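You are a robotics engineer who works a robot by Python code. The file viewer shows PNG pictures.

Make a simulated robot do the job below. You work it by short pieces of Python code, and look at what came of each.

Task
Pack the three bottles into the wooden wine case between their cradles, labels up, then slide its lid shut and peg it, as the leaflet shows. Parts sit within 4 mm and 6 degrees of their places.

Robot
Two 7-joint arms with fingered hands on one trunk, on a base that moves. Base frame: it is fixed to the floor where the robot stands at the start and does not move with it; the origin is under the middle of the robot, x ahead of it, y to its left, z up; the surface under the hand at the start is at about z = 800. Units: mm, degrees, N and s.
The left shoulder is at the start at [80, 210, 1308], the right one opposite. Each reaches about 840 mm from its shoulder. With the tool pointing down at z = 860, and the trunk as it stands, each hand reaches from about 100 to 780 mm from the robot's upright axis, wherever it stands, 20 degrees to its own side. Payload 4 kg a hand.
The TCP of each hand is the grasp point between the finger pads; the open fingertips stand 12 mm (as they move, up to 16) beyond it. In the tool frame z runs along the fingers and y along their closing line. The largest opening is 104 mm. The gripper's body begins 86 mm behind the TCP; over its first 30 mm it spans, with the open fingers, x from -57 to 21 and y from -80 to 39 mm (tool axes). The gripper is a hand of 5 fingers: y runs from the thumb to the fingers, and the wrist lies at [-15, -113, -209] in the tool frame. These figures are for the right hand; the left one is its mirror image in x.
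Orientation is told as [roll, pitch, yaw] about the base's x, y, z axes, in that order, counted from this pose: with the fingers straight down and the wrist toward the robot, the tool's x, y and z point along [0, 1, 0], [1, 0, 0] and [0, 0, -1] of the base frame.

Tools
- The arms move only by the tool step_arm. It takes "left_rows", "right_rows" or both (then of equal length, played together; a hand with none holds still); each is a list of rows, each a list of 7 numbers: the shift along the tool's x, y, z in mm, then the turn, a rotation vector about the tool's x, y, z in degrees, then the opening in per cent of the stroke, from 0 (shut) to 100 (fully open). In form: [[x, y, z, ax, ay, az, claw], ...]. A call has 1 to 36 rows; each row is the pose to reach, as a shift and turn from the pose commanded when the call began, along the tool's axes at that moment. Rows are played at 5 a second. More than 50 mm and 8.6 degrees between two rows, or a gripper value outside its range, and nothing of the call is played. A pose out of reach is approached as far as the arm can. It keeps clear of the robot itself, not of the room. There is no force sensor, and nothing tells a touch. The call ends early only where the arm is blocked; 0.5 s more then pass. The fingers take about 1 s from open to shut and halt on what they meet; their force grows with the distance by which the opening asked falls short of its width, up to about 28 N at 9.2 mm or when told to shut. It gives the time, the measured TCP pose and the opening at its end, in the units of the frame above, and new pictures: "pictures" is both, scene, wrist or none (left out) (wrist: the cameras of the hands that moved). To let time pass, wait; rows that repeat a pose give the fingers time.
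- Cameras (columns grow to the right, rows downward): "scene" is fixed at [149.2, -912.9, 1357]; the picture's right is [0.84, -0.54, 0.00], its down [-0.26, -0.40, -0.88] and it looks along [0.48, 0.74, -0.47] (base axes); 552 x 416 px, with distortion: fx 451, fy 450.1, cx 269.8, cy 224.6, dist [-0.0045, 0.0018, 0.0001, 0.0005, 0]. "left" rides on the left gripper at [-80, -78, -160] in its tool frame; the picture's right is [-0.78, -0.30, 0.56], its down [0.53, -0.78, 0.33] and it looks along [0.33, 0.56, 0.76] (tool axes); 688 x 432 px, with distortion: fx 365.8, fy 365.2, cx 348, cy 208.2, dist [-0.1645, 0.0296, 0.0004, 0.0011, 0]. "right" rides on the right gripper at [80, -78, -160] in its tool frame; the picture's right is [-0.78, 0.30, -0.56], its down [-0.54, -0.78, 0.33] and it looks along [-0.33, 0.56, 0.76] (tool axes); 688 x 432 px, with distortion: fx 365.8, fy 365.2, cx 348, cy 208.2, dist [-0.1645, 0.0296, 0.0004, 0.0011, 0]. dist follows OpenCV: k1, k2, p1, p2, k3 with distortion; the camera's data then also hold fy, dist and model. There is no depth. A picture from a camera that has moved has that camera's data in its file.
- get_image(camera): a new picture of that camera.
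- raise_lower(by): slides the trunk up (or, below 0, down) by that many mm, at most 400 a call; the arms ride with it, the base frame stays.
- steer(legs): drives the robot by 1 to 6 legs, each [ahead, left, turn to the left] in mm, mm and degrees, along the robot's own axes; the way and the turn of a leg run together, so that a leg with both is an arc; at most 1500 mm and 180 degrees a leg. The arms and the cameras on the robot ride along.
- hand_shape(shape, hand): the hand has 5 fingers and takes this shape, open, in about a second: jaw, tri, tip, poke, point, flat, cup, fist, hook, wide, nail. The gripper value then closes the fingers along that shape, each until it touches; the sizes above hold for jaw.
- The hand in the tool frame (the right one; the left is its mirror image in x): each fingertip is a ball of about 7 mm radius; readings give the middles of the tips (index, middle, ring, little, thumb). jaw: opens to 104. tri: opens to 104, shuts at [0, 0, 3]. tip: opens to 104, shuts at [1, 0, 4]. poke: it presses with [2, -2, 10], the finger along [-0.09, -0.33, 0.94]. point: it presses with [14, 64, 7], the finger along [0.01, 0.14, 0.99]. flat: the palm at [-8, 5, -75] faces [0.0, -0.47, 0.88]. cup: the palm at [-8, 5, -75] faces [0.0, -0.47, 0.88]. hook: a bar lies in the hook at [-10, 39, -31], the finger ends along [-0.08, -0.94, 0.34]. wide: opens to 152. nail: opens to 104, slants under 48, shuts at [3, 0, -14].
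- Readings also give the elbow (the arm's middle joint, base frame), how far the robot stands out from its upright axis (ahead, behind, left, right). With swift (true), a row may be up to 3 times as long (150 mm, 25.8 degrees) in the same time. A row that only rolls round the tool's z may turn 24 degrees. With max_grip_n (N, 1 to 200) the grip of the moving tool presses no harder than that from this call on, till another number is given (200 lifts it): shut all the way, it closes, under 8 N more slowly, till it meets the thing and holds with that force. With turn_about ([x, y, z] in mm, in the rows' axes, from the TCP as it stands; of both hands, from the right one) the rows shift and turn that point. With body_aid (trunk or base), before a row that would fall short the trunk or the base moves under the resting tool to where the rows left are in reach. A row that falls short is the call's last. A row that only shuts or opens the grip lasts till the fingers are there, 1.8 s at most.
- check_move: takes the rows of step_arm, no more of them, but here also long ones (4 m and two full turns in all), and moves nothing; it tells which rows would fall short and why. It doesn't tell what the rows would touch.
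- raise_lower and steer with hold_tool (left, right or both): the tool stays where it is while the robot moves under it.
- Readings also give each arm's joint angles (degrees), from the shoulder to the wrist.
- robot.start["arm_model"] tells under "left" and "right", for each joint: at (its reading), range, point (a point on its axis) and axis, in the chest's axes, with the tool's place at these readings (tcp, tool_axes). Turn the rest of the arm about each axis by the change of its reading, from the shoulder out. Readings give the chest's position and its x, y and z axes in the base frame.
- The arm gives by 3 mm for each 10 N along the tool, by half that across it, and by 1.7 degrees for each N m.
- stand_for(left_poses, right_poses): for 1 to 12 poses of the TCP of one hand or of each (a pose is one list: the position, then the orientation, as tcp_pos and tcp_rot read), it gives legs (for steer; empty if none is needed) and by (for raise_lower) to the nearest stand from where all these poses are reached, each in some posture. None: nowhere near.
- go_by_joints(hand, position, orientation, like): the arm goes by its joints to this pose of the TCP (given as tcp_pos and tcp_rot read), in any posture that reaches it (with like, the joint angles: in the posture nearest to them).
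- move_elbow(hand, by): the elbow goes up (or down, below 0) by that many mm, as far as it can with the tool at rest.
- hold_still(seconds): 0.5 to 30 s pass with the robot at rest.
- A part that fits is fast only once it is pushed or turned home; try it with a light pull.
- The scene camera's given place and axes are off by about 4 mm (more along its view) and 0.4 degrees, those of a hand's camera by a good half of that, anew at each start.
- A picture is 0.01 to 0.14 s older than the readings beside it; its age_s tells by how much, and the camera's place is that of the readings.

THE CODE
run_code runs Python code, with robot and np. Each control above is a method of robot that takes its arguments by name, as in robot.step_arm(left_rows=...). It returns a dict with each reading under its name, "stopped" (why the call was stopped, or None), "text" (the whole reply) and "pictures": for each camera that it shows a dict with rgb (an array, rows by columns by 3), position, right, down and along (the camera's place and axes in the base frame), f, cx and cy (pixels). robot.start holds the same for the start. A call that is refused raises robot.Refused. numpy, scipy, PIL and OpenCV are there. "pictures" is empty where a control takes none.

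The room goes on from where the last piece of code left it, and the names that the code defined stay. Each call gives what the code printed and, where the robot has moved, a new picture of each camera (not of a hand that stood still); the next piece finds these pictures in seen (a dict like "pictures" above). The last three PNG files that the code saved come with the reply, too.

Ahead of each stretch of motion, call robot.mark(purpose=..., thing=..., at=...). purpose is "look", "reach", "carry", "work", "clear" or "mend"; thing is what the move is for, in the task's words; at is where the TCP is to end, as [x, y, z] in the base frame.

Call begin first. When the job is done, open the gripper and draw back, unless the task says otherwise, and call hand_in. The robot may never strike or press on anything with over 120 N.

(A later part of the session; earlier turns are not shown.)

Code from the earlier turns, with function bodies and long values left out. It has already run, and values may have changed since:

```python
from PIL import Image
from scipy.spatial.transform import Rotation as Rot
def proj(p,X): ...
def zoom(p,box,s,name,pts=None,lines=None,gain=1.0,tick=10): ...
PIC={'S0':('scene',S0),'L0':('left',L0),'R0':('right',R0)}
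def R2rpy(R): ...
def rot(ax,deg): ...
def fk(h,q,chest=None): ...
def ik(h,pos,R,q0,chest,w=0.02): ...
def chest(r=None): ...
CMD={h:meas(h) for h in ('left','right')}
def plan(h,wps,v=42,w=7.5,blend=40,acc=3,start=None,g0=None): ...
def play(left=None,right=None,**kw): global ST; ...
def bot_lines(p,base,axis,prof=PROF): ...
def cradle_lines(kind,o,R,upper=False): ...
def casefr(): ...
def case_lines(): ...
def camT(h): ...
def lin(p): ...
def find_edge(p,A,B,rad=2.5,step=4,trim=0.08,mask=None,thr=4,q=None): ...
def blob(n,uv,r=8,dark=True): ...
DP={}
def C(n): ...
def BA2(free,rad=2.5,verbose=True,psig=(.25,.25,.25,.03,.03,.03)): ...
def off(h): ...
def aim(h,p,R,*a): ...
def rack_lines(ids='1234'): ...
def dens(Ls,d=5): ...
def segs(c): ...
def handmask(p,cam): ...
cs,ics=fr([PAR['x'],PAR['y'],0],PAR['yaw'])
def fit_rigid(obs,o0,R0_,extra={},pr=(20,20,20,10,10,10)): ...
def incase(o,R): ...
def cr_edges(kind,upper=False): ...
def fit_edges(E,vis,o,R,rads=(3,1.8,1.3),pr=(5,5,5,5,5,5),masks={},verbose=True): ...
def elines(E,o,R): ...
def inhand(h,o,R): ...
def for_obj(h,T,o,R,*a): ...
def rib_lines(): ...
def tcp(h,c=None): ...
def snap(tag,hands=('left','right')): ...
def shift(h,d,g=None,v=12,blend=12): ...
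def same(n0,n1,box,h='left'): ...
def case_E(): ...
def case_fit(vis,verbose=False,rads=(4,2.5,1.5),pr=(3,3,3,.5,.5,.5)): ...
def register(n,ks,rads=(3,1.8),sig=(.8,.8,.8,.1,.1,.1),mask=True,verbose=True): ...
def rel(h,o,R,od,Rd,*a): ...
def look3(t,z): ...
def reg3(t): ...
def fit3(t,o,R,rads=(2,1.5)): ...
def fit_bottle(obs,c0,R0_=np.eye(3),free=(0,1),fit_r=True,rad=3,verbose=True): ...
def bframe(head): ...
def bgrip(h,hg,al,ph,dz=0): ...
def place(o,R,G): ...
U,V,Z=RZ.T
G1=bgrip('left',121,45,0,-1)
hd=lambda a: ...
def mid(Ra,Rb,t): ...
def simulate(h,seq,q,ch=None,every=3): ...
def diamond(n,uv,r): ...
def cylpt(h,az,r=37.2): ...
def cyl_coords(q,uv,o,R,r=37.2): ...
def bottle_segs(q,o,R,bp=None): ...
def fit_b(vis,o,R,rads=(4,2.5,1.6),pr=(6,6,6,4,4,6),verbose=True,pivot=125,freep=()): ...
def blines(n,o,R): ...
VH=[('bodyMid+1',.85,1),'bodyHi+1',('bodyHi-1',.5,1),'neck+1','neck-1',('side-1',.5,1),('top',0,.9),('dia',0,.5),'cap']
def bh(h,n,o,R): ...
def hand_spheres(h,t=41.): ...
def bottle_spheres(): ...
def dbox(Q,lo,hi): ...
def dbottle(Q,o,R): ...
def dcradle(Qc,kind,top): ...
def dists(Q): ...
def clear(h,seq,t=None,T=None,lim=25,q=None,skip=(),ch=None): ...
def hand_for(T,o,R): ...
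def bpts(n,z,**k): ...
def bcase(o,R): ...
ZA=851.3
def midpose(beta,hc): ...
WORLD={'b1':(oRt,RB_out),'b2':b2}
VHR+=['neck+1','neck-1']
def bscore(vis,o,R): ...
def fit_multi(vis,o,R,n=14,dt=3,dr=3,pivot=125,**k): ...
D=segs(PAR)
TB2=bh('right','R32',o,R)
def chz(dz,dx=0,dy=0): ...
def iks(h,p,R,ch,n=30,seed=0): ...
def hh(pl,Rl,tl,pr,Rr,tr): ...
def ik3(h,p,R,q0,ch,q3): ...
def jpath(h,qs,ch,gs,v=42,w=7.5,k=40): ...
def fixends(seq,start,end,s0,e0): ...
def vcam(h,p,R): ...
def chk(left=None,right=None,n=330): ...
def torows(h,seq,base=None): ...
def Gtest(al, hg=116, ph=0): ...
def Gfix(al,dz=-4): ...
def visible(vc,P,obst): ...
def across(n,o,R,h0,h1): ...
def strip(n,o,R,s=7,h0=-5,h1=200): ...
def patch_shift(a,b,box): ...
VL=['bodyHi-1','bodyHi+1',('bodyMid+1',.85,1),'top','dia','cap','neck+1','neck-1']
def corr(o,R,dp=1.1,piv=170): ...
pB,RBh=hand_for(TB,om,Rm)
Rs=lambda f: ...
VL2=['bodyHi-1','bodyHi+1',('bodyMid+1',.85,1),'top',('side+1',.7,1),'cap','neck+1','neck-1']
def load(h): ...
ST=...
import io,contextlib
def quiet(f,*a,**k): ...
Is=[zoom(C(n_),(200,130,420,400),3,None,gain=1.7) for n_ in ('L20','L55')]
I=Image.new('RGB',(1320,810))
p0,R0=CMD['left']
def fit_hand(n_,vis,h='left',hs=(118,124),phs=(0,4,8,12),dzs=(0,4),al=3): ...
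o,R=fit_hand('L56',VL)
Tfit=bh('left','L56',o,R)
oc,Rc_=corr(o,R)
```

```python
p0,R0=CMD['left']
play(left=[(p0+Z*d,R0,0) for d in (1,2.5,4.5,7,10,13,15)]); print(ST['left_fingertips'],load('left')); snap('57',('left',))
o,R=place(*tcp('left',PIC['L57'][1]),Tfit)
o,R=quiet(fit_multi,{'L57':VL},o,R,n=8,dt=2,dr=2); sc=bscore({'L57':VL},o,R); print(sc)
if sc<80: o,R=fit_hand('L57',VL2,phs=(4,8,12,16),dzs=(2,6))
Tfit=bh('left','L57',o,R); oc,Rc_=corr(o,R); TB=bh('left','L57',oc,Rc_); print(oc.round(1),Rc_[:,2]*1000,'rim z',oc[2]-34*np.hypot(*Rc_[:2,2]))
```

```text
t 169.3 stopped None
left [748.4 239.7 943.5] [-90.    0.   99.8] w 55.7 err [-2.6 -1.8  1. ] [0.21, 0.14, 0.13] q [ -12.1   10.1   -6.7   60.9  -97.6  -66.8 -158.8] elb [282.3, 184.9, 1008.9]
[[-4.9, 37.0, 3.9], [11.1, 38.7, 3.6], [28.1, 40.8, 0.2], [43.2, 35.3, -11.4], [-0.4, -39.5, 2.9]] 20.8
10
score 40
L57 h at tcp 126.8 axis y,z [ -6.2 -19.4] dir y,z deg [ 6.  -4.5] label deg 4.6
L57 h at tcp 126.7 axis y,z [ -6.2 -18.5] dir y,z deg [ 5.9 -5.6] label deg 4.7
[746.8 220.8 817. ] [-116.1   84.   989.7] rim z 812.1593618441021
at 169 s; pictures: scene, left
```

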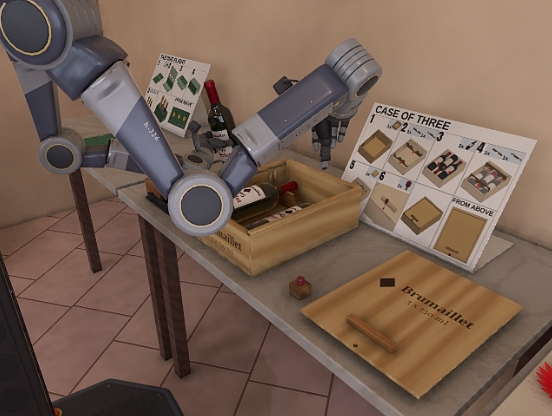

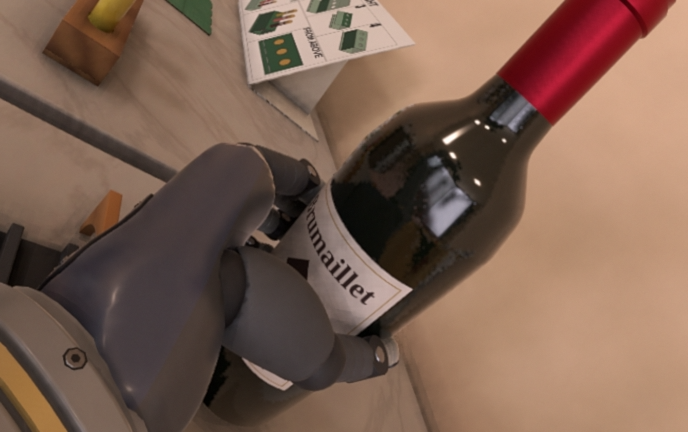

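```python
G=bgrip('left',125,11,13,6); o_,R_=place(*tcp('left',PIC['L57'][1]),(-G[1].T@G[0],G[1].T)); R_=R_@rot('x',0)
best=None
for dy in (-4,0,4):
    R2=R_@rot('x',dy); o2=o_+R_[:,2]*125-R2[:,2]*125
    a,b=quiet(fit_multi,{'L57':VL2},o2,R2,n=8,dt=2,dr=2); sc=bscore({'L57':VL2},a,b)
    if best is None or sc>best[0]: best=(sc,a,b)
sc,o,R=best; print(sc); Tfit=bh('left','L57',o,R); oc,Rc_=corr(o,R,.5); TB=bh('left','L57',oc,Rc_); print(oc.round(1),Rc_[:,2]*1000,'rim z',oc[2]-34*np.hypot(*Rc_[:2,2]))
A=hand_spheres('left',39); d=dbottle(A[:,:3],*TB)-A[:,3]
for a,x in zip(A,d):
    if x<3: print(a.round(),round(x,1))
zoom(C('L57'),(100,0,688,432),2.3,'a.png',gain=1.7,tick=20,lines=blines('L57',o,R))
```

```text
105
L57 h at tcp 123.5 axis y,z [ 1.8 -5.7] dir y,z deg [  4.1 -14.5] label deg 12.2
L57 h at tcp 123.4 axis y,z [ 1.9 -5.3] dir y,z deg [  4. -15.] label deg 12.3
[776.9 238.7 823.7] [-268.7   24.3  962.9] rim z 814.4807980786571
[ -6.  47. -25.   9.] 1.9
[ -6.  46. -18.   8.] -0.6
[ -6.  45. -10.   8.] -2.1
[ -6.  45. -10.   8.] -2.1
[-6. 43. -5.  8.] -3.9
[-6. 41. -1.  7.] -5.1
[-6. 39.  4.  7.] -5.8
[11. 46. -5.  8.] -0.3
[11. 42. -1.  7.] -3.3
[11. 39.  4.  7.] -5.5
[28. 45. -8.  8.] 1.0
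[28. 42. -4.  7.] -2.2
[28. 39.  1.  7.] -5.1
[ 43.  41. -17.   7.] 2.8
[ 43.  39. -12.   7.] -0.7
[  0. -39.   3.   8.] -3.1
[ -0. -40.  -4.   8.] -3.3
[ -1. -41. -10.   9.] -2.5
[ -1. -42. -17.  10.] -0.8
[ -1. -42. -17.  10.] -0.8
[ -1. -41. -30.  12.] 0.0
at 169 s; pictures: a.png
```

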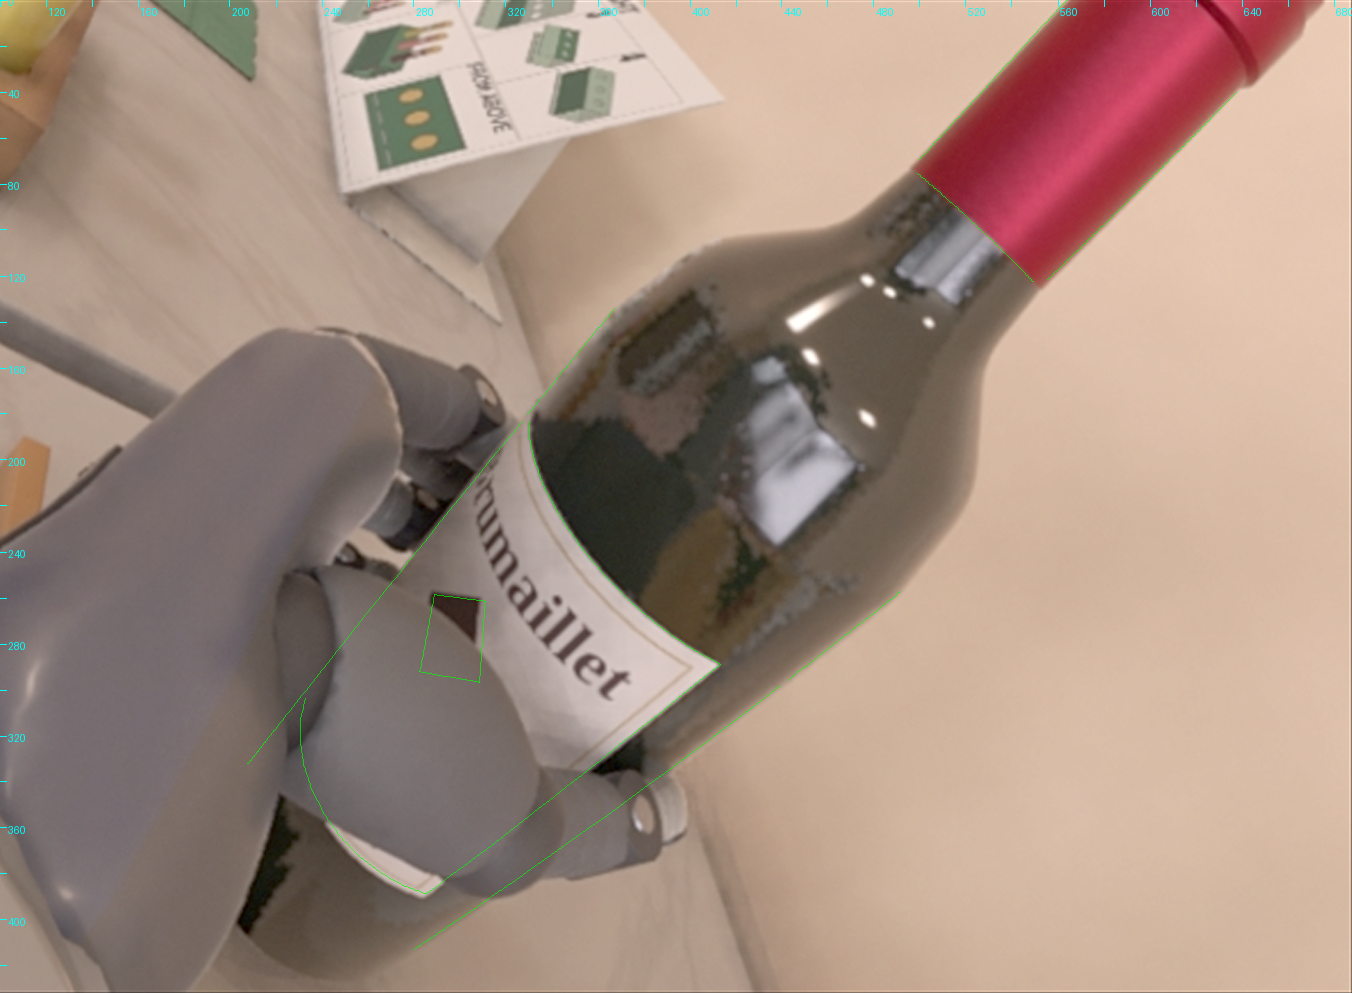

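```python
WORLD.pop('b2',None)
def midp(beta,hc,yaw=0,roll=0):
    o_,R_=midpose(beta,hc); c=cs(277.8,0,ZA); M=rot('z',-yaw); R_=R_@rot('z',roll)
    return c+M@(o_-c),M@R_
def handclr(h,p,R,t,keys=('b1','b3')):
    A=hand_spheres(h,t); Q=A[:,:3]@R.T+p; return [round(float((dbottle(Q,*WORLD[k])-A[:,3]).min()),1) for k in keys]
for beta,hc,yaw,roll in ((23.5,15.5,0,0),(25,14,0,0),(25,14,2,0),(25,14,3,0),(24,15,2.5,0),(24,15,1.5,3),(24,15,1.5,-3)):
    om,Rm=midp(beta,hc,yaw,roll); pB,RBh=hand_for(TB,om,Rm)
    print(beta,hc,yaw,roll,ics(pB).round(1),R2rpy(RBh).round(1),handclr('left',pB,RBh,39),handclr('left',pB,RBh,45),end=' '); bcase(om,Rm)
om,Rm=midp(24.5,14.5,2.5); pB,RBh=hand_for(TB,om,Rm)
for dz in (0,-30,-50):
    print(dz,ik3('left',pB,RBh,[-16,60,0,22,39,-83,-66.],chz(dz),0)[0].round())
```

```text
23.5 15.5 0 0 [193.1   2.8 886.4] [ -9.6   9.3 -91.1] [3.0, 11.3] [-1.2, 8.0] base [306.8  -0.  842.1] top [ 36.2  -0.  959.7] label roll 0.0
25 14 0 0 [193.7   2.8 889.2] [-11.1   9.1 -91.3] [4.6, 13.2] [0.3, 10.1] base [306.1  -0.  841.9] top [ 38.8  -0.  966.6] label roll 0.0
25 14 2 0 [193.8   5.7 889.2] [-11.1   9.1 -93.3] [6.0, 11.4] [1.7, 8.5] base [306.1  -1.  841.9] top [ 38.9   8.3 966.6] label roll -0.9
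25 14 3 0 [193.9   7.2 889.2] [-11.1   9.1 -94.3] [6.7, 10.5] [2.5, 7.7] base [306.1  -1.5 841.9] top [ 39.1  12.5 966.6] label roll -1.4
24 15 2.5 0 [193.5   6.5 887.3] [-10.1   9.3 -93.7] [5.3, 9.6] [1.1, 6.6] base [306.5  -1.3 842. ] top [ 37.3  10.5 962. ] label roll -1.1
24 15 1.5 3 [193.3   4.8 887.2] [ -9.7   6.5 -91.4] [6.3, 9.0] [1.7, 5.6] base [306.5  -0.8 842. ] top [ 37.1   6.3 962. ] label roll 2.6
24 15 1.5 -3 [193.5   5.3 887.5] [-10.5  12.  -94. ] [2.7, 12.0] [-1.1, 9.3] base [306.5  -0.8 842. ] top [ 37.1   6.3 962. ] label roll -3.9
0 [-20.  61.   0.  18.  30. -81. -75.]
-30 [-20.  60.   0.  25.  29. -87. -72.]
-50 [-20.  60.   0.  29.  29. -90. -70.]
at 169 s; pictures: none, as the robot has not moved
```

```python
om,Rm=midp(24,15,2.5); pB,RBh=hand_for(TB,om,Rm); pH=pB+Z*130-U*32
p0,R0=CMD['left']; qL=np.array(ST['left_joint angles']); ch=chest()
qm,e=ik3('left',pH,RBh,[-16,60,0,22,39,-83,-66.],ch,-5); q1,e=ik3('left',p0,R0,qL,ch,-7)
Qs=np.linspace(q1,qm,101); Rj=[fk('left',q,ch)[1] for q in Qs]
r0=Rot.from_matrix(R0@Rj[0].T).as_rotvec(); r1=Rot.from_matrix(RBh@Rj[-1].T).as_rotvec()
Rs=lambda f:Rot.from_rotvec((1-f)*r0+f*r1).as_matrix()@Rj[int(round(f*100))]
wpsA=[(p0+[-2,2,14],Rs(.08),0,25),(p0+[-6,2,28],Rs(.18),0),(p0+[-10,-4,38],Rs(.3),0),(np.array([732,215,988.]),Rs(.42),0),(np.array([726,180,995.]),Rs(.54),0)]
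wpsB=[(np.array([716,120,1003.]),Rs(.66),0),(np.array([706,58,1008.]),Rs(.77),0),(np.array([697,-8,1013.]),Rs(.88),0),(pH,RBh,0,24)]
sA_=plan('left',wpsA,v=28,w=5.8,blend=28); sB_=plan('left',wpsB,v=28,w=5.8,blend=28,start=sA_[-1][:2])
simulate('left',sA_+sB_,qL,every=5); clear('left',(sA_+sB_)[3:],t=41,T=TB,q=qL,lim=45); chk(left=sA_+sB_)
print('gravity in tool at the pause',(sA_[-1][1].T@-Z).round(2))
Ar=hand_spheres('right',35); Ar=np.c_[Ar[:,:3]@CMD['right'][1].T+CMD['right'][0],Ar[:,3]]
print(min(hh(p,R_,41,*CMD['right'],35)[0] for p,R_,g in sB_),min((dbottle(Ar[:,:3],p+R_@TB[0],R_@TB[1])-Ar[:,3]).min() for p,R_,g in sB_))
```

```text
0 [751. 242. 944.] [ -12.   11.   -7.   60.  -97.  -67. -158.] 0.0 elb [ 290.  184. 1010.] wr [565.  93. 930.]
5 [747. 244. 964.] [ -17.   15.   -4.   66.  -79.  -75. -151.] 0.0 elb [ 311.  173. 1013.] wr [590.  65. 986.]
10 [742. 239. 978.] [ -22.   22.    1.   71.  -63.  -83. -141.] 0.0 elb [ 339.  156. 1022.] wr [ 619.   50. 1054.]
15 [732. 215. 988.] [ -26.   30.    8.   74.  -49.  -93. -130.] 0.0 elb [ 370.  130. 1037.] wr [ 643.   42. 1126.]
20 [726. 180. 995.] [ -29.   37.   15.   74.  -39. -101. -120.] 0.0 elb [ 397.  105. 1058.] wr [ 664.   44. 1181.]
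25 [ 715.  115. 1003.] [ -33.   46.   23.   71.  -31. -107. -107.] 0.0 elb [ 419.   71. 1087.] wr [ 684.   33. 1225.]
30 [ 700.   12. 1011.] [ -38.   57.   36.   62.  -20. -110.  -89.] 0.0 elb [ 437.   32. 1130.] wr [ 713.   18. 1250.]
35 [ 683.  -76. 1017.] [ -39.   64.   46.   50.  -12. -107.  -77.] 0.0 elb [ 447.   12. 1163.] wr [ 739.   -0. 1236.]
33 rows; closest: {('hand', 'wallL'): (16.2, 0), ('hand', 'c4'): (36.7, 0), ('held', 'table'): (27.0, 0), ('arm', 'wallL'): (17.9, 0)}
36 rows: every row is in reach left 
gravity in tool at the pause [0.1 0.9 0.4]
72.8 105.61289826463185
at 169 s; pictures: scene
```

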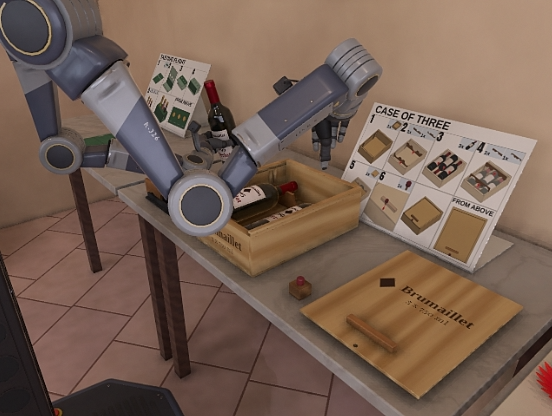

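```python
def refit(n_,T,vis,h='left'):
    o_,R_=place(*tcp(h,PIC[n_][1]),T); o_,R_=quiet(fit_multi,{n_:vis},o_,R_,n=12,dt=3,dr=3); print('score',bscore({n_:vis},o_,R_)); return o_,R_
play(left=sA_); print(ST['left_fingertips'],load('left')); snap('58',('left',))
o,R=refit('L58',Tfit,VL2); bh('left','L58',o,R)
zoom(C('L58'),(100,0,688,432),2.0,'a.png',gain=1.4,tick=20,lines=blines('L58',o,R))
```

```text
t 174.5 stopped None
left [723.3 179.6 994.6] [  -9.8   66.5 -134. ] w 55.4 err [-2.7 -0.4 -0.4] [0.18, 0.09, -0.3] q [ -27.7   36.4   12.6   75.9  -37.8 -101.9 -120. ] elb [390.4, 111.3, 1053.8]
[[-6.1, 39.0, 4.3], [10.7, 40.1, 3.7], [27.8, 42.2, -0.3], [43.0, 36.9, -12.5], [0.1, -36.4, 2.8]] 20.0
score 99
L58 h at tcp 123.2 axis y,z [ 3.5 -5.5] dir y,z deg [  3.9 -16.6] label deg 12.5
at 175 s; pictures: scene, left, a.png
```

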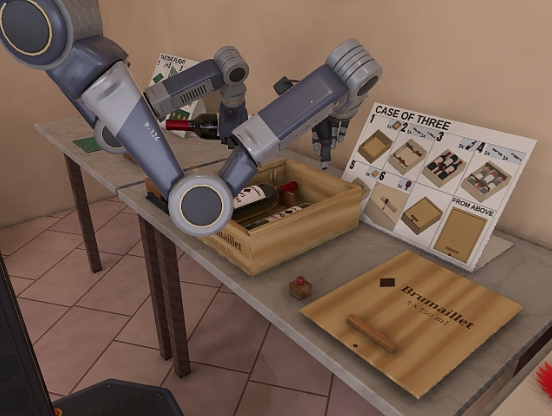

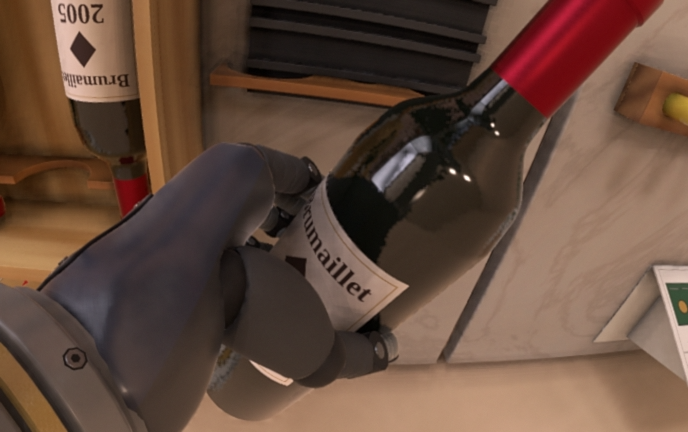

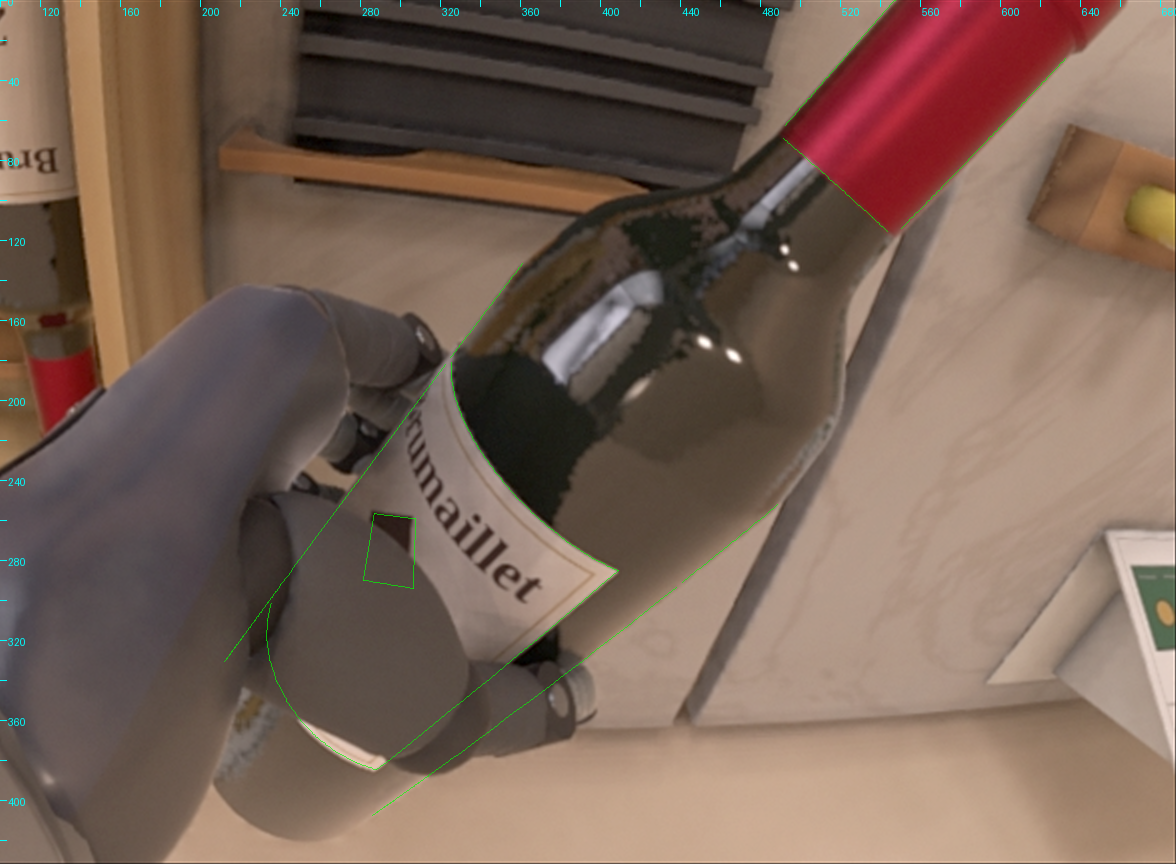

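```python
Tfit=quiet(bh,'left','L58',o,R)
play(left=sB_); print(ST['left_fingertips'],load('left')); snap('59')
o,R=refit('L59',Tfit,VL2); bh('left','L59',o,R); bcase(o,R)
zoom(C('L59'),(0,0,688,432),2.0,'a.png',gain=1.4,tick=20,lines=blines('L59',o,R)+[np.array(D[k]) for k in ['oL','oR','oB','iL','iR','fi','fo']])
zoom(C('R59'),(0,0,688,432),2.0,'b.png',gain=1.4,tick=20,lines=blines('R59',o,R)+[np.array(D[k]) for k in ['oL','oR','oB','iL','iR','fi','fo']])
```

```text
t 178.0 stopped None
left [ 680.5  -75.5 1018.6] [-10.3   9.2 -93.7] w 55.4 err [-2.   0.5  1.3] [-0.04, 0.22, -0.01] q [ -39.2   62.8   44.2   52.1   -9.7 -108.6  -76.3] elb [444.1, 15.0, 1160.1]
[[-6.6, 37.1, 3.9], [10.8, 38.9, 3.8], [28.0, 41.7, -0.4], [42.6, 34.6, -12.4], [-0.2, -38.1, 3.2]] 19.8
score 101
L59 h at tcp 124.1 axis y,z [ 1.8 -5. ] dir y,z deg [  3.3 -19.6] label deg 13.1
base [270.    0.1 963.5] top [  11.5   10.  1105.2] label roll -1.2
at 178 s; pictures: scene, left, a.png, b.png
```

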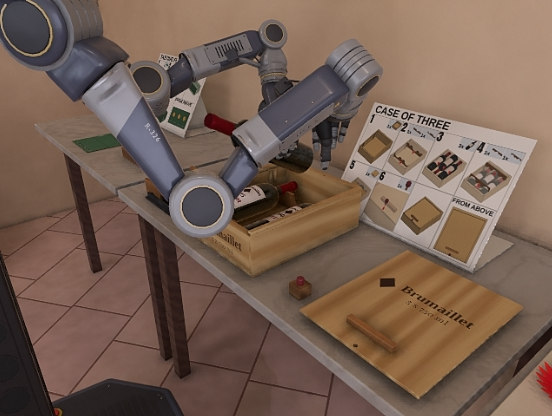

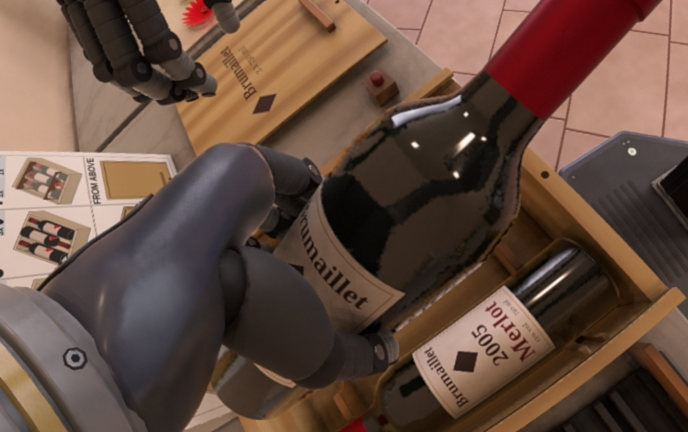

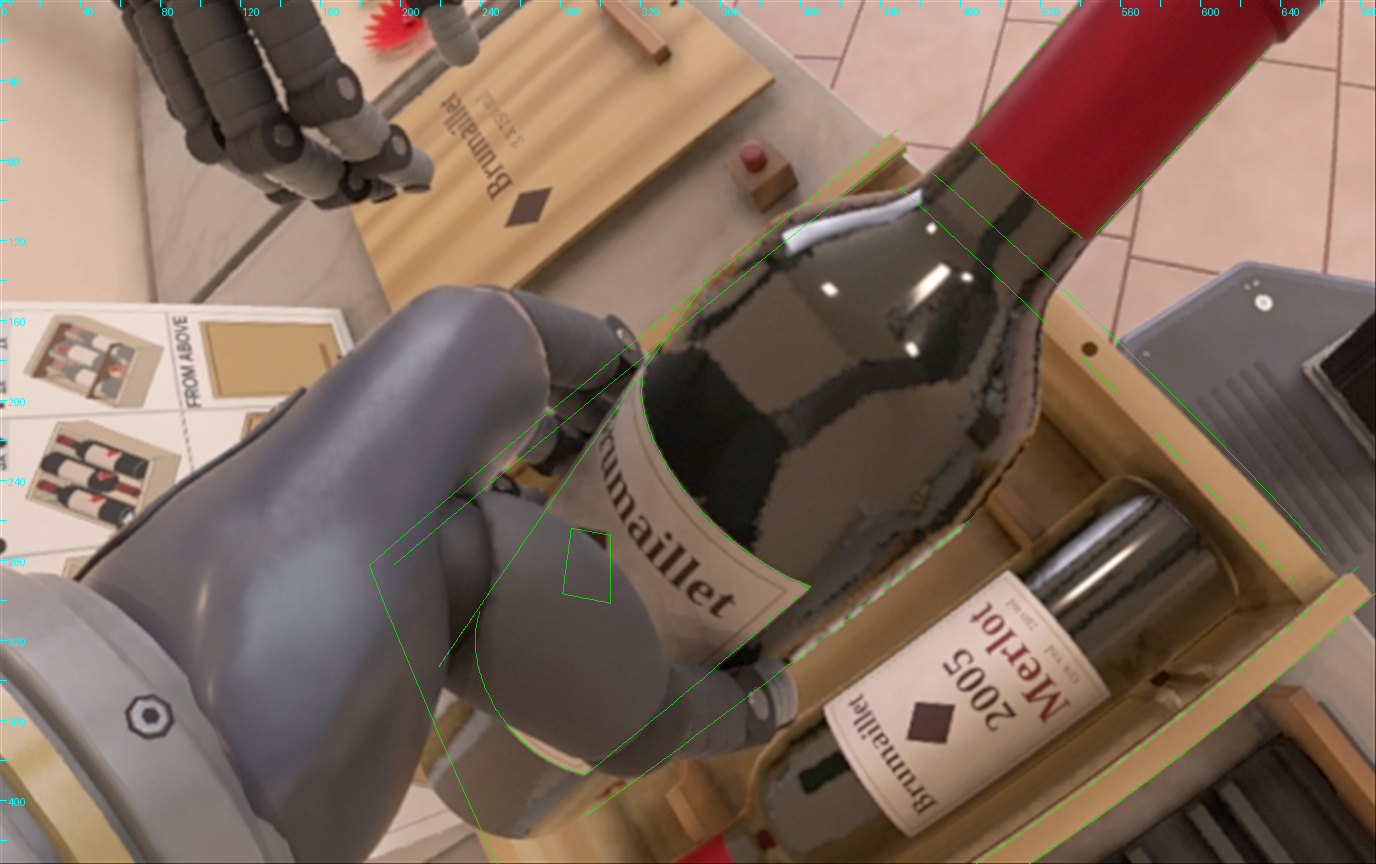

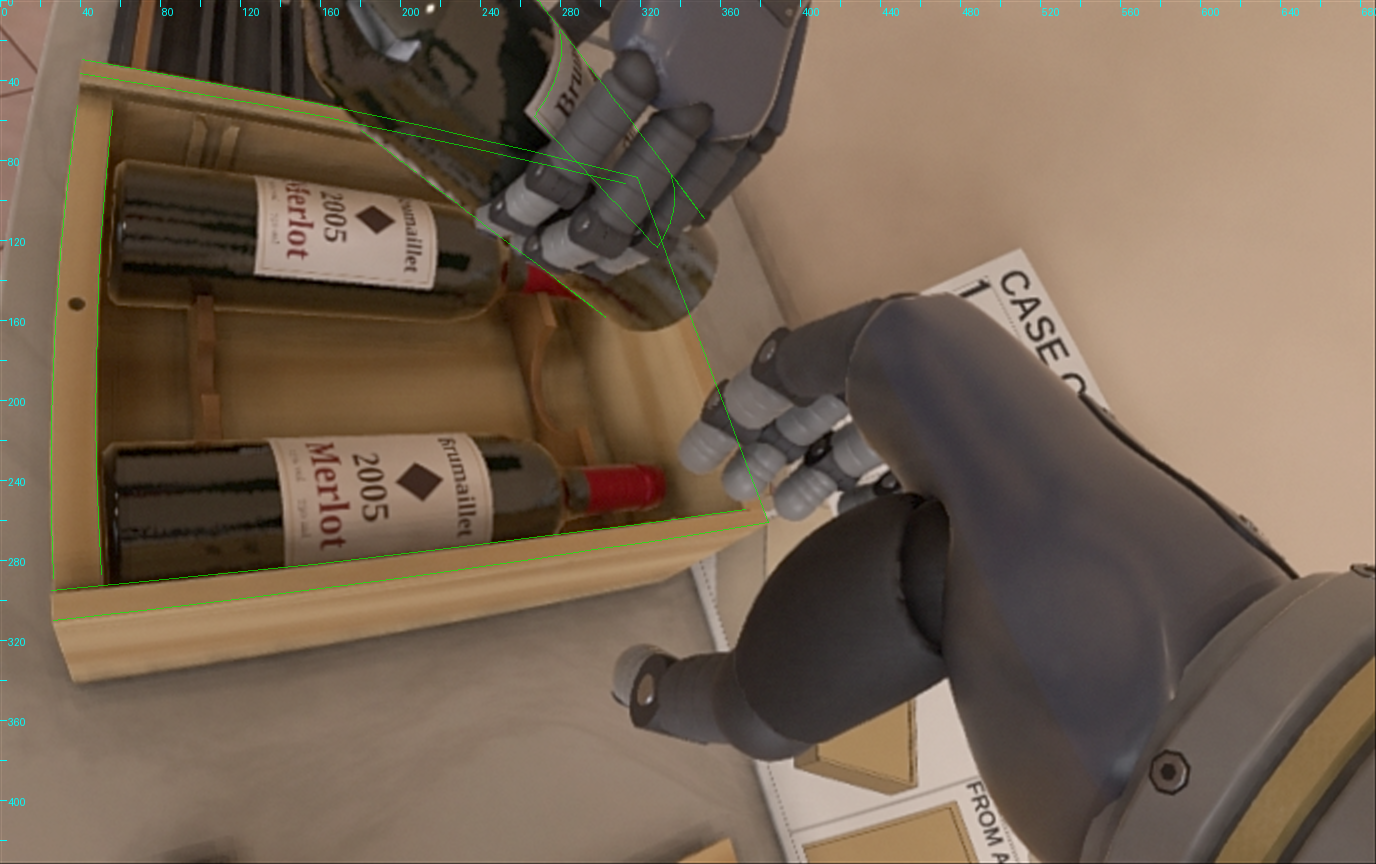

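```python
register('L59',[('oL',0,.5),('iL',0.02,.5),('fo',0.03,.55),('fi',0.03,.5),('oR',0,.13),('iR',0.01,.1)],rads=(4,2.5,1.8),mask=False)
register('R59',[('oL',0.02,.35),('oR',0,.95),('iR',0.02,.9),'fo','fi'],rads=(3,1.8),mask=False)
VRm=[('bodyHi+1',0,1),('bodyHi-1',0,1),('bodyMid+1',.75,1),('bodyLo+1',0,.6),('top',0,1)]
E_=bottle_segs(C('R59'),o,R); print({k:proj(C('R59'),o+np.array(v[0])@R.T).round().tolist() for k,v in E_.items() if len(v)})
o_l,R_l=fit_b({'L59':VL2},o,R,rads=(2.5,1.8)); bcase(o_l,R_l)
o,R=fit_b({'L59':VL2,'R59':['bodyHi-1',('bodyMid-1',.75,1),('bodyLo-1',0,.5),'top']},o_l,R_l,rads=(5,3,1.8)); bcase(o,R); TB=bh('left','L59',o,R)
zoom(C('R59'),(120,0,400,200),4.5,'b.png',gain=1.4,tick=20,lines=blines('R59',o,R)+bot_lines(C('R59'),o,R[:,2],[(0,34),(4,37)]))
```

```text
L59 [2.29, -0.55, -0.44, -0.07, -0.05, 0.09] [('oL', 54, 0.9), ('iL', 56, -0.9), ('fo', 37, -0.1), ('fi', 36, 0.2), ('oR', 11, 0.1), ('iR', 7, -0.1)]
R59 [-0.8, -0.33, 0.98, 0.05, -0.02, -0.04] [('oL', 28, 0.0), ('oR', 60, 0.0), ('iR', 60, -0.0), ('fo', 59, -0.5), ('fi', 58, 0.5)]
{'bodyLo+1': [[353.0, 109.0], [334.0, 83.0]], 'bodyMid+1': [[334.0, 83.0], [281.0, 14.0]], 'bodyHi+1': [[280.0, 12.0], [258.0, -16.0]], 'neck+1': [[174.0, -55.0], [117.0, -115.0]], 'bodyLo-1': [[303.0, 158.0], [278.0, 139.0]], 'bodyMid-1': [[278.0, 139.0], [210.0, 88.0]], 'bodyHi-1': [[209.0, 86.0], [181.0, 65.0]], 'neck-1': [[139.0, -17.0], [78.0, -71.0]], 'side-1': [[329.0, 124.0], [268.0, 58.0]], 'top': [[268.0, 58.0], [273.0, 50.0]], 'bot': [[329.0, 124.0], [333.0, 118.0]], 'cap': [[147.0, -14.0], [154.0, -17.0]]}
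sd [0.48, 0.21, 0.17, 0.14, 0.37, 0.36] [('L59', 'bodyHi-1', 6, -0.4), ('L59', 'bodyHi+1', 11, 0.3), ('L59', 'bodyMid+1', 4, 0.4), ('L59', 'top', 27, -0.1), ('L59', 'side+1', 13, 0.0), ('L59', 'cap', 1, 0.3), ('L59', 'neck+1', 21, 0.1), ('L59', 'neck-1', 19, -0.1)]
base [269.4  -1.4 962.1] top [  11.7   11.5 1105.1] label roll 1.1
sd [0.2, 0.14, 0.2, 0.09, 0.16, 0.29] [('L59', 'bodyHi-1', 13, 0.0), ('L59', 'bodyHi+1', 13, 0.3), ('L59', 'bodyMid+1', 5, 0.3), ('L59', 'top', 32, -0.1), ('L59', 'side+1', 14, 0.0), ('L59', 'neck+1', 31, 0.4), ('L59', 'neck-1', 18, -0.3), ('R59', 'bodyHi-1', 7, -0.9), ('R59', 'bodyMid-1', 6, 1.1), ('R59', 'bodyLo-1', 3, -0.2), ('R59', 'top', 12, 1.0)]
base [265.6   1.3 962.9] top [   9.2   12.  1108.5] label roll -2.2
L59 h at tcp 119.9 axis y,z [ 0.6 -3.8] dir y,z deg [  2.9 -20.4] label deg 12.4
at 178 s; pictures: b.png
```

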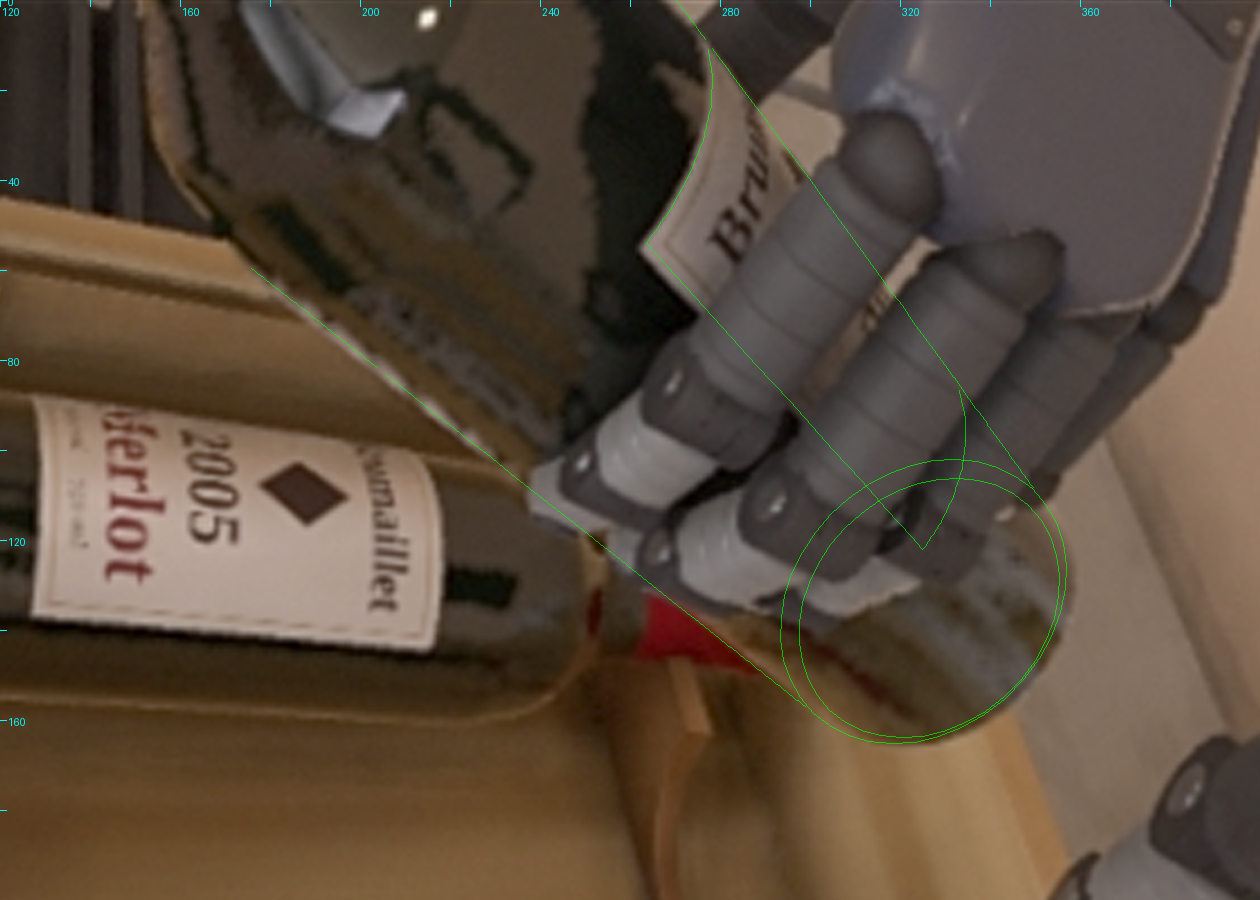

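```python
DP['L59']=np.zeros(6); o,R=fit_b({'L59':VL2},o_l,R_l,rads=(3,1.8),verbose=False); Tfit=bh('left','L59',o,R); oc,Rc_=corr(o,R,.6); TB=bh('left','L59',oc,Rc_); bcase(oc,Rc_)
qL=np.array(ST['left_joint angles']); qR=np.array(ST['right_joint angles'])
for beta,hc,yaw in ((24,15,2),(24,15,3),(25,14,2.5)):
    om,Rm=midp(beta,hc,yaw,1); pB,RBh=hand_for(TB,om,Rm)
    print(beta,hc,yaw,ics(pB).round(1),R2rpy(RBh).round(1),handclr('left',pB,RBh,39),handclr('left',pB,RBh,45),ik('left',pB,RBh,qL,chest())[0].round())
    for hg,ph in ((273,9),(274,6)):
        GA=bgrip('right',hg,0,ph,-2); pA,RA=place(om,Rm,GA); print('   A',ics(pA).round(),R2rpy(RA).round(),hh(pB,RBh,39,pA,RA,21.4),ik3('right',pA,RA,[10,35,-25,82,60,-115,-54.],chest(),-25)[0].round())
    for dirn in (-RBh[:,2],Z,(Z+U*.3),Z+V*.3):
        dirn=dirn/np.linalg.norm(dirn); print('   out',dirn.round(2),[ (round(float((dbottle(hand_spheres('left',45)[:,:3]@RBh.T+pB+dirn*d,om,Rm)-hand_spheres('left',45)[:,3]).min()),1),hh(pB+dirn*d,RBh,45,pA,RA,21.4)[0]) for d in (0,10,25,50,80)])
```

```text
L59 h at tcp 124.6 axis y,z [ 1.2 -5.9] dir y,z deg [  3.8 -18.7] label deg 12.7
L59 h at tcp 124.4 axis y,z [ 1.3 -5.4] dir y,z deg [  3.6 -19.3] label deg 12.7
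base [270.8   1.2 964.3] top [  11.5    9.5 1104.7] label roll -1.6
24 15 2 [192.8   5.1 887.5] [ -5.6   8.6 -92.5] [6.3, 10.2] [1.9, 7.0] [-32.  58.  45.  32.  -8. -84. -84.]
   A [ 58.   8. 955.] [15.  1. 96.] (np.float64(16.4), [-80.0, -78.0, -166.0], [-42.0, 22.0, -88.0]) [  11.   32.  -25.   79.   55. -111.  -61.]
   A [ 57.   8. 955.] [18.  1. 96.] (np.float64(17.9), [-80.0, -78.0, -166.0], [-42.0, 22.0, -88.0]) [  10.   33.  -25.   77.   56. -112.  -60.]
   out [ 0.1 -0.1  1. ] [(0.6, np.float64(17.9)), (-0.9, np.float64(24.8)), (0.6, np.float64(34.5)), (11.6, np.float64(37.2)), (32.7, np.float64(29.5))]
   out [0. 0. 1.] [(0.6, np.float64(17.9)), (-2.5, np.float64(25.7)), (-3.5, np.float64(36.8)), (4.3, np.float64(35.2)), (23.4, np.float64(24.5))]
   out [0.3 0.  1. ] [(0.6, np.float64(17.9)), (-2.6, np.float64(26.0)), (-3.4, np.float64(37.7)), (6.2, np.float64(48.8)), (28.0, np.float64(47.5))]
   out [-0.   0.3  1. ] [(0.6, np.float64(17.9)), (-5.1, np.float64(27.0)), (-10.7, np.float64(40.6)), (-8.3, np.float64(37.8)), (9.4, np.float64(31.1))]
24 15 3 [192.9   6.6 887.5] [ -5.6   8.6 -93.5] [7.0, 9.3] [2.6, 6.2] [-31.  58.  45.  31.  -8. -84. -85.]
   A [ 58.  12. 955.] [15.  1. 95.] (np.float64(16.4), [-80.0, -78.0, -166.0], [-42.0, 22.0, -88.0]) [  10.   32.  -25.   80.   54. -110.  -60.]
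   A [ 57.  12. 955.] [18.  1. 95.] (np.float64(17.9), [-80.0, -78.0, -166.0], [-42.0, 22.0, -88.0]) [  10.   33.  -25.   77.   56. -111.  -59.]
   out [ 0.1 -0.1  1. ] [(0.6, np.float64(17.9)), (-0.9, np.float64(24.8)), (0.6, np.float64(34.5)), (11.6, np.float64(37.2)), (32.7, np.float64(29.5))]
   out [0. 0. 1.] [(0.6, np.float64(17.9)), (-2.5, np.float64(25.7)), (-3.5, np.float64(36.8)), (4.3, np.float64(35.2)), (23.4, np.float64(24.5))]
   out [0.3 0.  1. ] [(0.6, np.float64(17.9)), (-2.7, np.float64(26.1)), (-3.5, np.float64(37.7)), (6.0, np.float64(48.8)), (27.8, np.float64(47.6))]
   out [-0.   0.3  1. ] [(0.6, np.float64(17.9)), (-5.1, np.float64(27.0)), (-10.7, np.float64(40.6)), (-8.4, np.float64(37.5)), (9.3, np.float64(30.8))]
25 14 2.5 [193.2   5.8 889.4] [ -6.6   8.5 -93.1] [7.7, 11.1] [3.2, 8.1] [-31.  59.  45.  30.  -8. -84. -84.]
   A [ 60.  10. 959.] [16.  1. 95.] (np.float64(16.4), [-80.0, -78.0, -166.0], [-42.0, 22.0, -88.0]) [  10.   33.  -25.   79.   55. -111.  -60.]
   A [ 59.  10. 960.] [19.  1. 95.] (np.float64(17.9), [-80.0, -78.0, -166.0], [-42.0, 22.0, -88.0]) [  10.   34.  -25.   76.   57. -112.  -59.]
   out [ 0.1 -0.1  1. ] [(0.6, np.float64(17.9)), (-0.9, np.float64(24.8)), (0.6, np.float64(34.5)), (11.6, np.float64(37.2)), (32.7, np.float64(29.5))]
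   out [0. 0. 1.] [(0.6, np.float64(17.9)), (-2.5, np.float64(25.7)), (-3.5, np.float64(36.7)), (4.1, np.float64(34.4)), (22.9, np.float64(23.2))]
   out [0.3 0.  1. ] [(0.6, np.float64(17.9)), (-2.7, np.float64(26.1)), (-3.5, np.float64(37.7)), (6.0, np.float64(48.0)), (27.8, np.float64(46.2))]
   out [-0.   0.3  1. ] [(0.6, np.float64(17.9)), (-5.1, np.float64(27.0)), (-10.7, np.float64(40.5)), (-8.6, np.float64(36.8)), (8.8, np.float64(29.8))]
at 178 s; pictures: none, as the robot has not moved
```

```python
om,Rm=midp(24.5,14.5,2.5,1)
w1=rel('left',oc,Rc_,om+Z*75-U*22,Rm,0,18); w2=rel('left',oc,Rc_,om+Z*28-U*9,Rm,0,14)
s=plan('left',[w1,w2],v=16,w=3,blend=12); clear('left',s,t=39,T=TB,q=qL,lim=25); chk(left=s)
play(left=s); print(ST['left_fingertips'],load('left')); snap('60')
o,R=refit('L60',Tfit,VL2); Tfit=bh('left','L60',o,R); bcase(o,R)
zoom(C('L60'),(0,0,688,432),2.0,'a.png',gain=1.4,tick=20,lines=blines('L60',o,R)+[np.array(D[k]) for k in ['oL','oR','oB','iL','iR','fi','fo']])
zoom(C('R60'),(0,0,420,330),3.2,'b.png',gain=1.5,tick=20,lines=blines('R60',o,R)+[np.array(D[k]) for k in ['oL','oR','oB','iL','iR','fi','fo']])
```

```text
9 rows; closest: {('held', 'crB'): (8.7, 8), ('held', 'wallB'): (13.4, 8), ('held', 'b3'): (23.2, 8), ('held', 'b1'): (24.8, 8)}
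9 rows: every row is in reach left 
t 180.3 stopped None
left [704.8 -74.5 916.7] [ -6.1   8.7 -93.1] w 55.4 err [-0.9 -0.3  1.4] [0.23, 0.13, -0.08] q [-34.8  56.9  43.7  40.2  -6.6 -90.8 -82.4] elb [443.0, 39.5, 1130.6]
[[-7.2, 37.8, 4.0], [9.3, 39.9, 4.2], [26.7, 40.9, 0.1], [43.3, 33.7, -12.6], [-0.6, -38.2, 3.1]] 20.6
score 81
L60 h at tcp 123.4 axis y,z [ 1.9 -4.4] dir y,z deg [  3.4 -21. ] label deg 13.7
base [295.4  -1.9 866.2] top [ 30.9   9.5 996.3] label roll 0.5
at 180 s; pictures: scene, left, a.png, b.png
```

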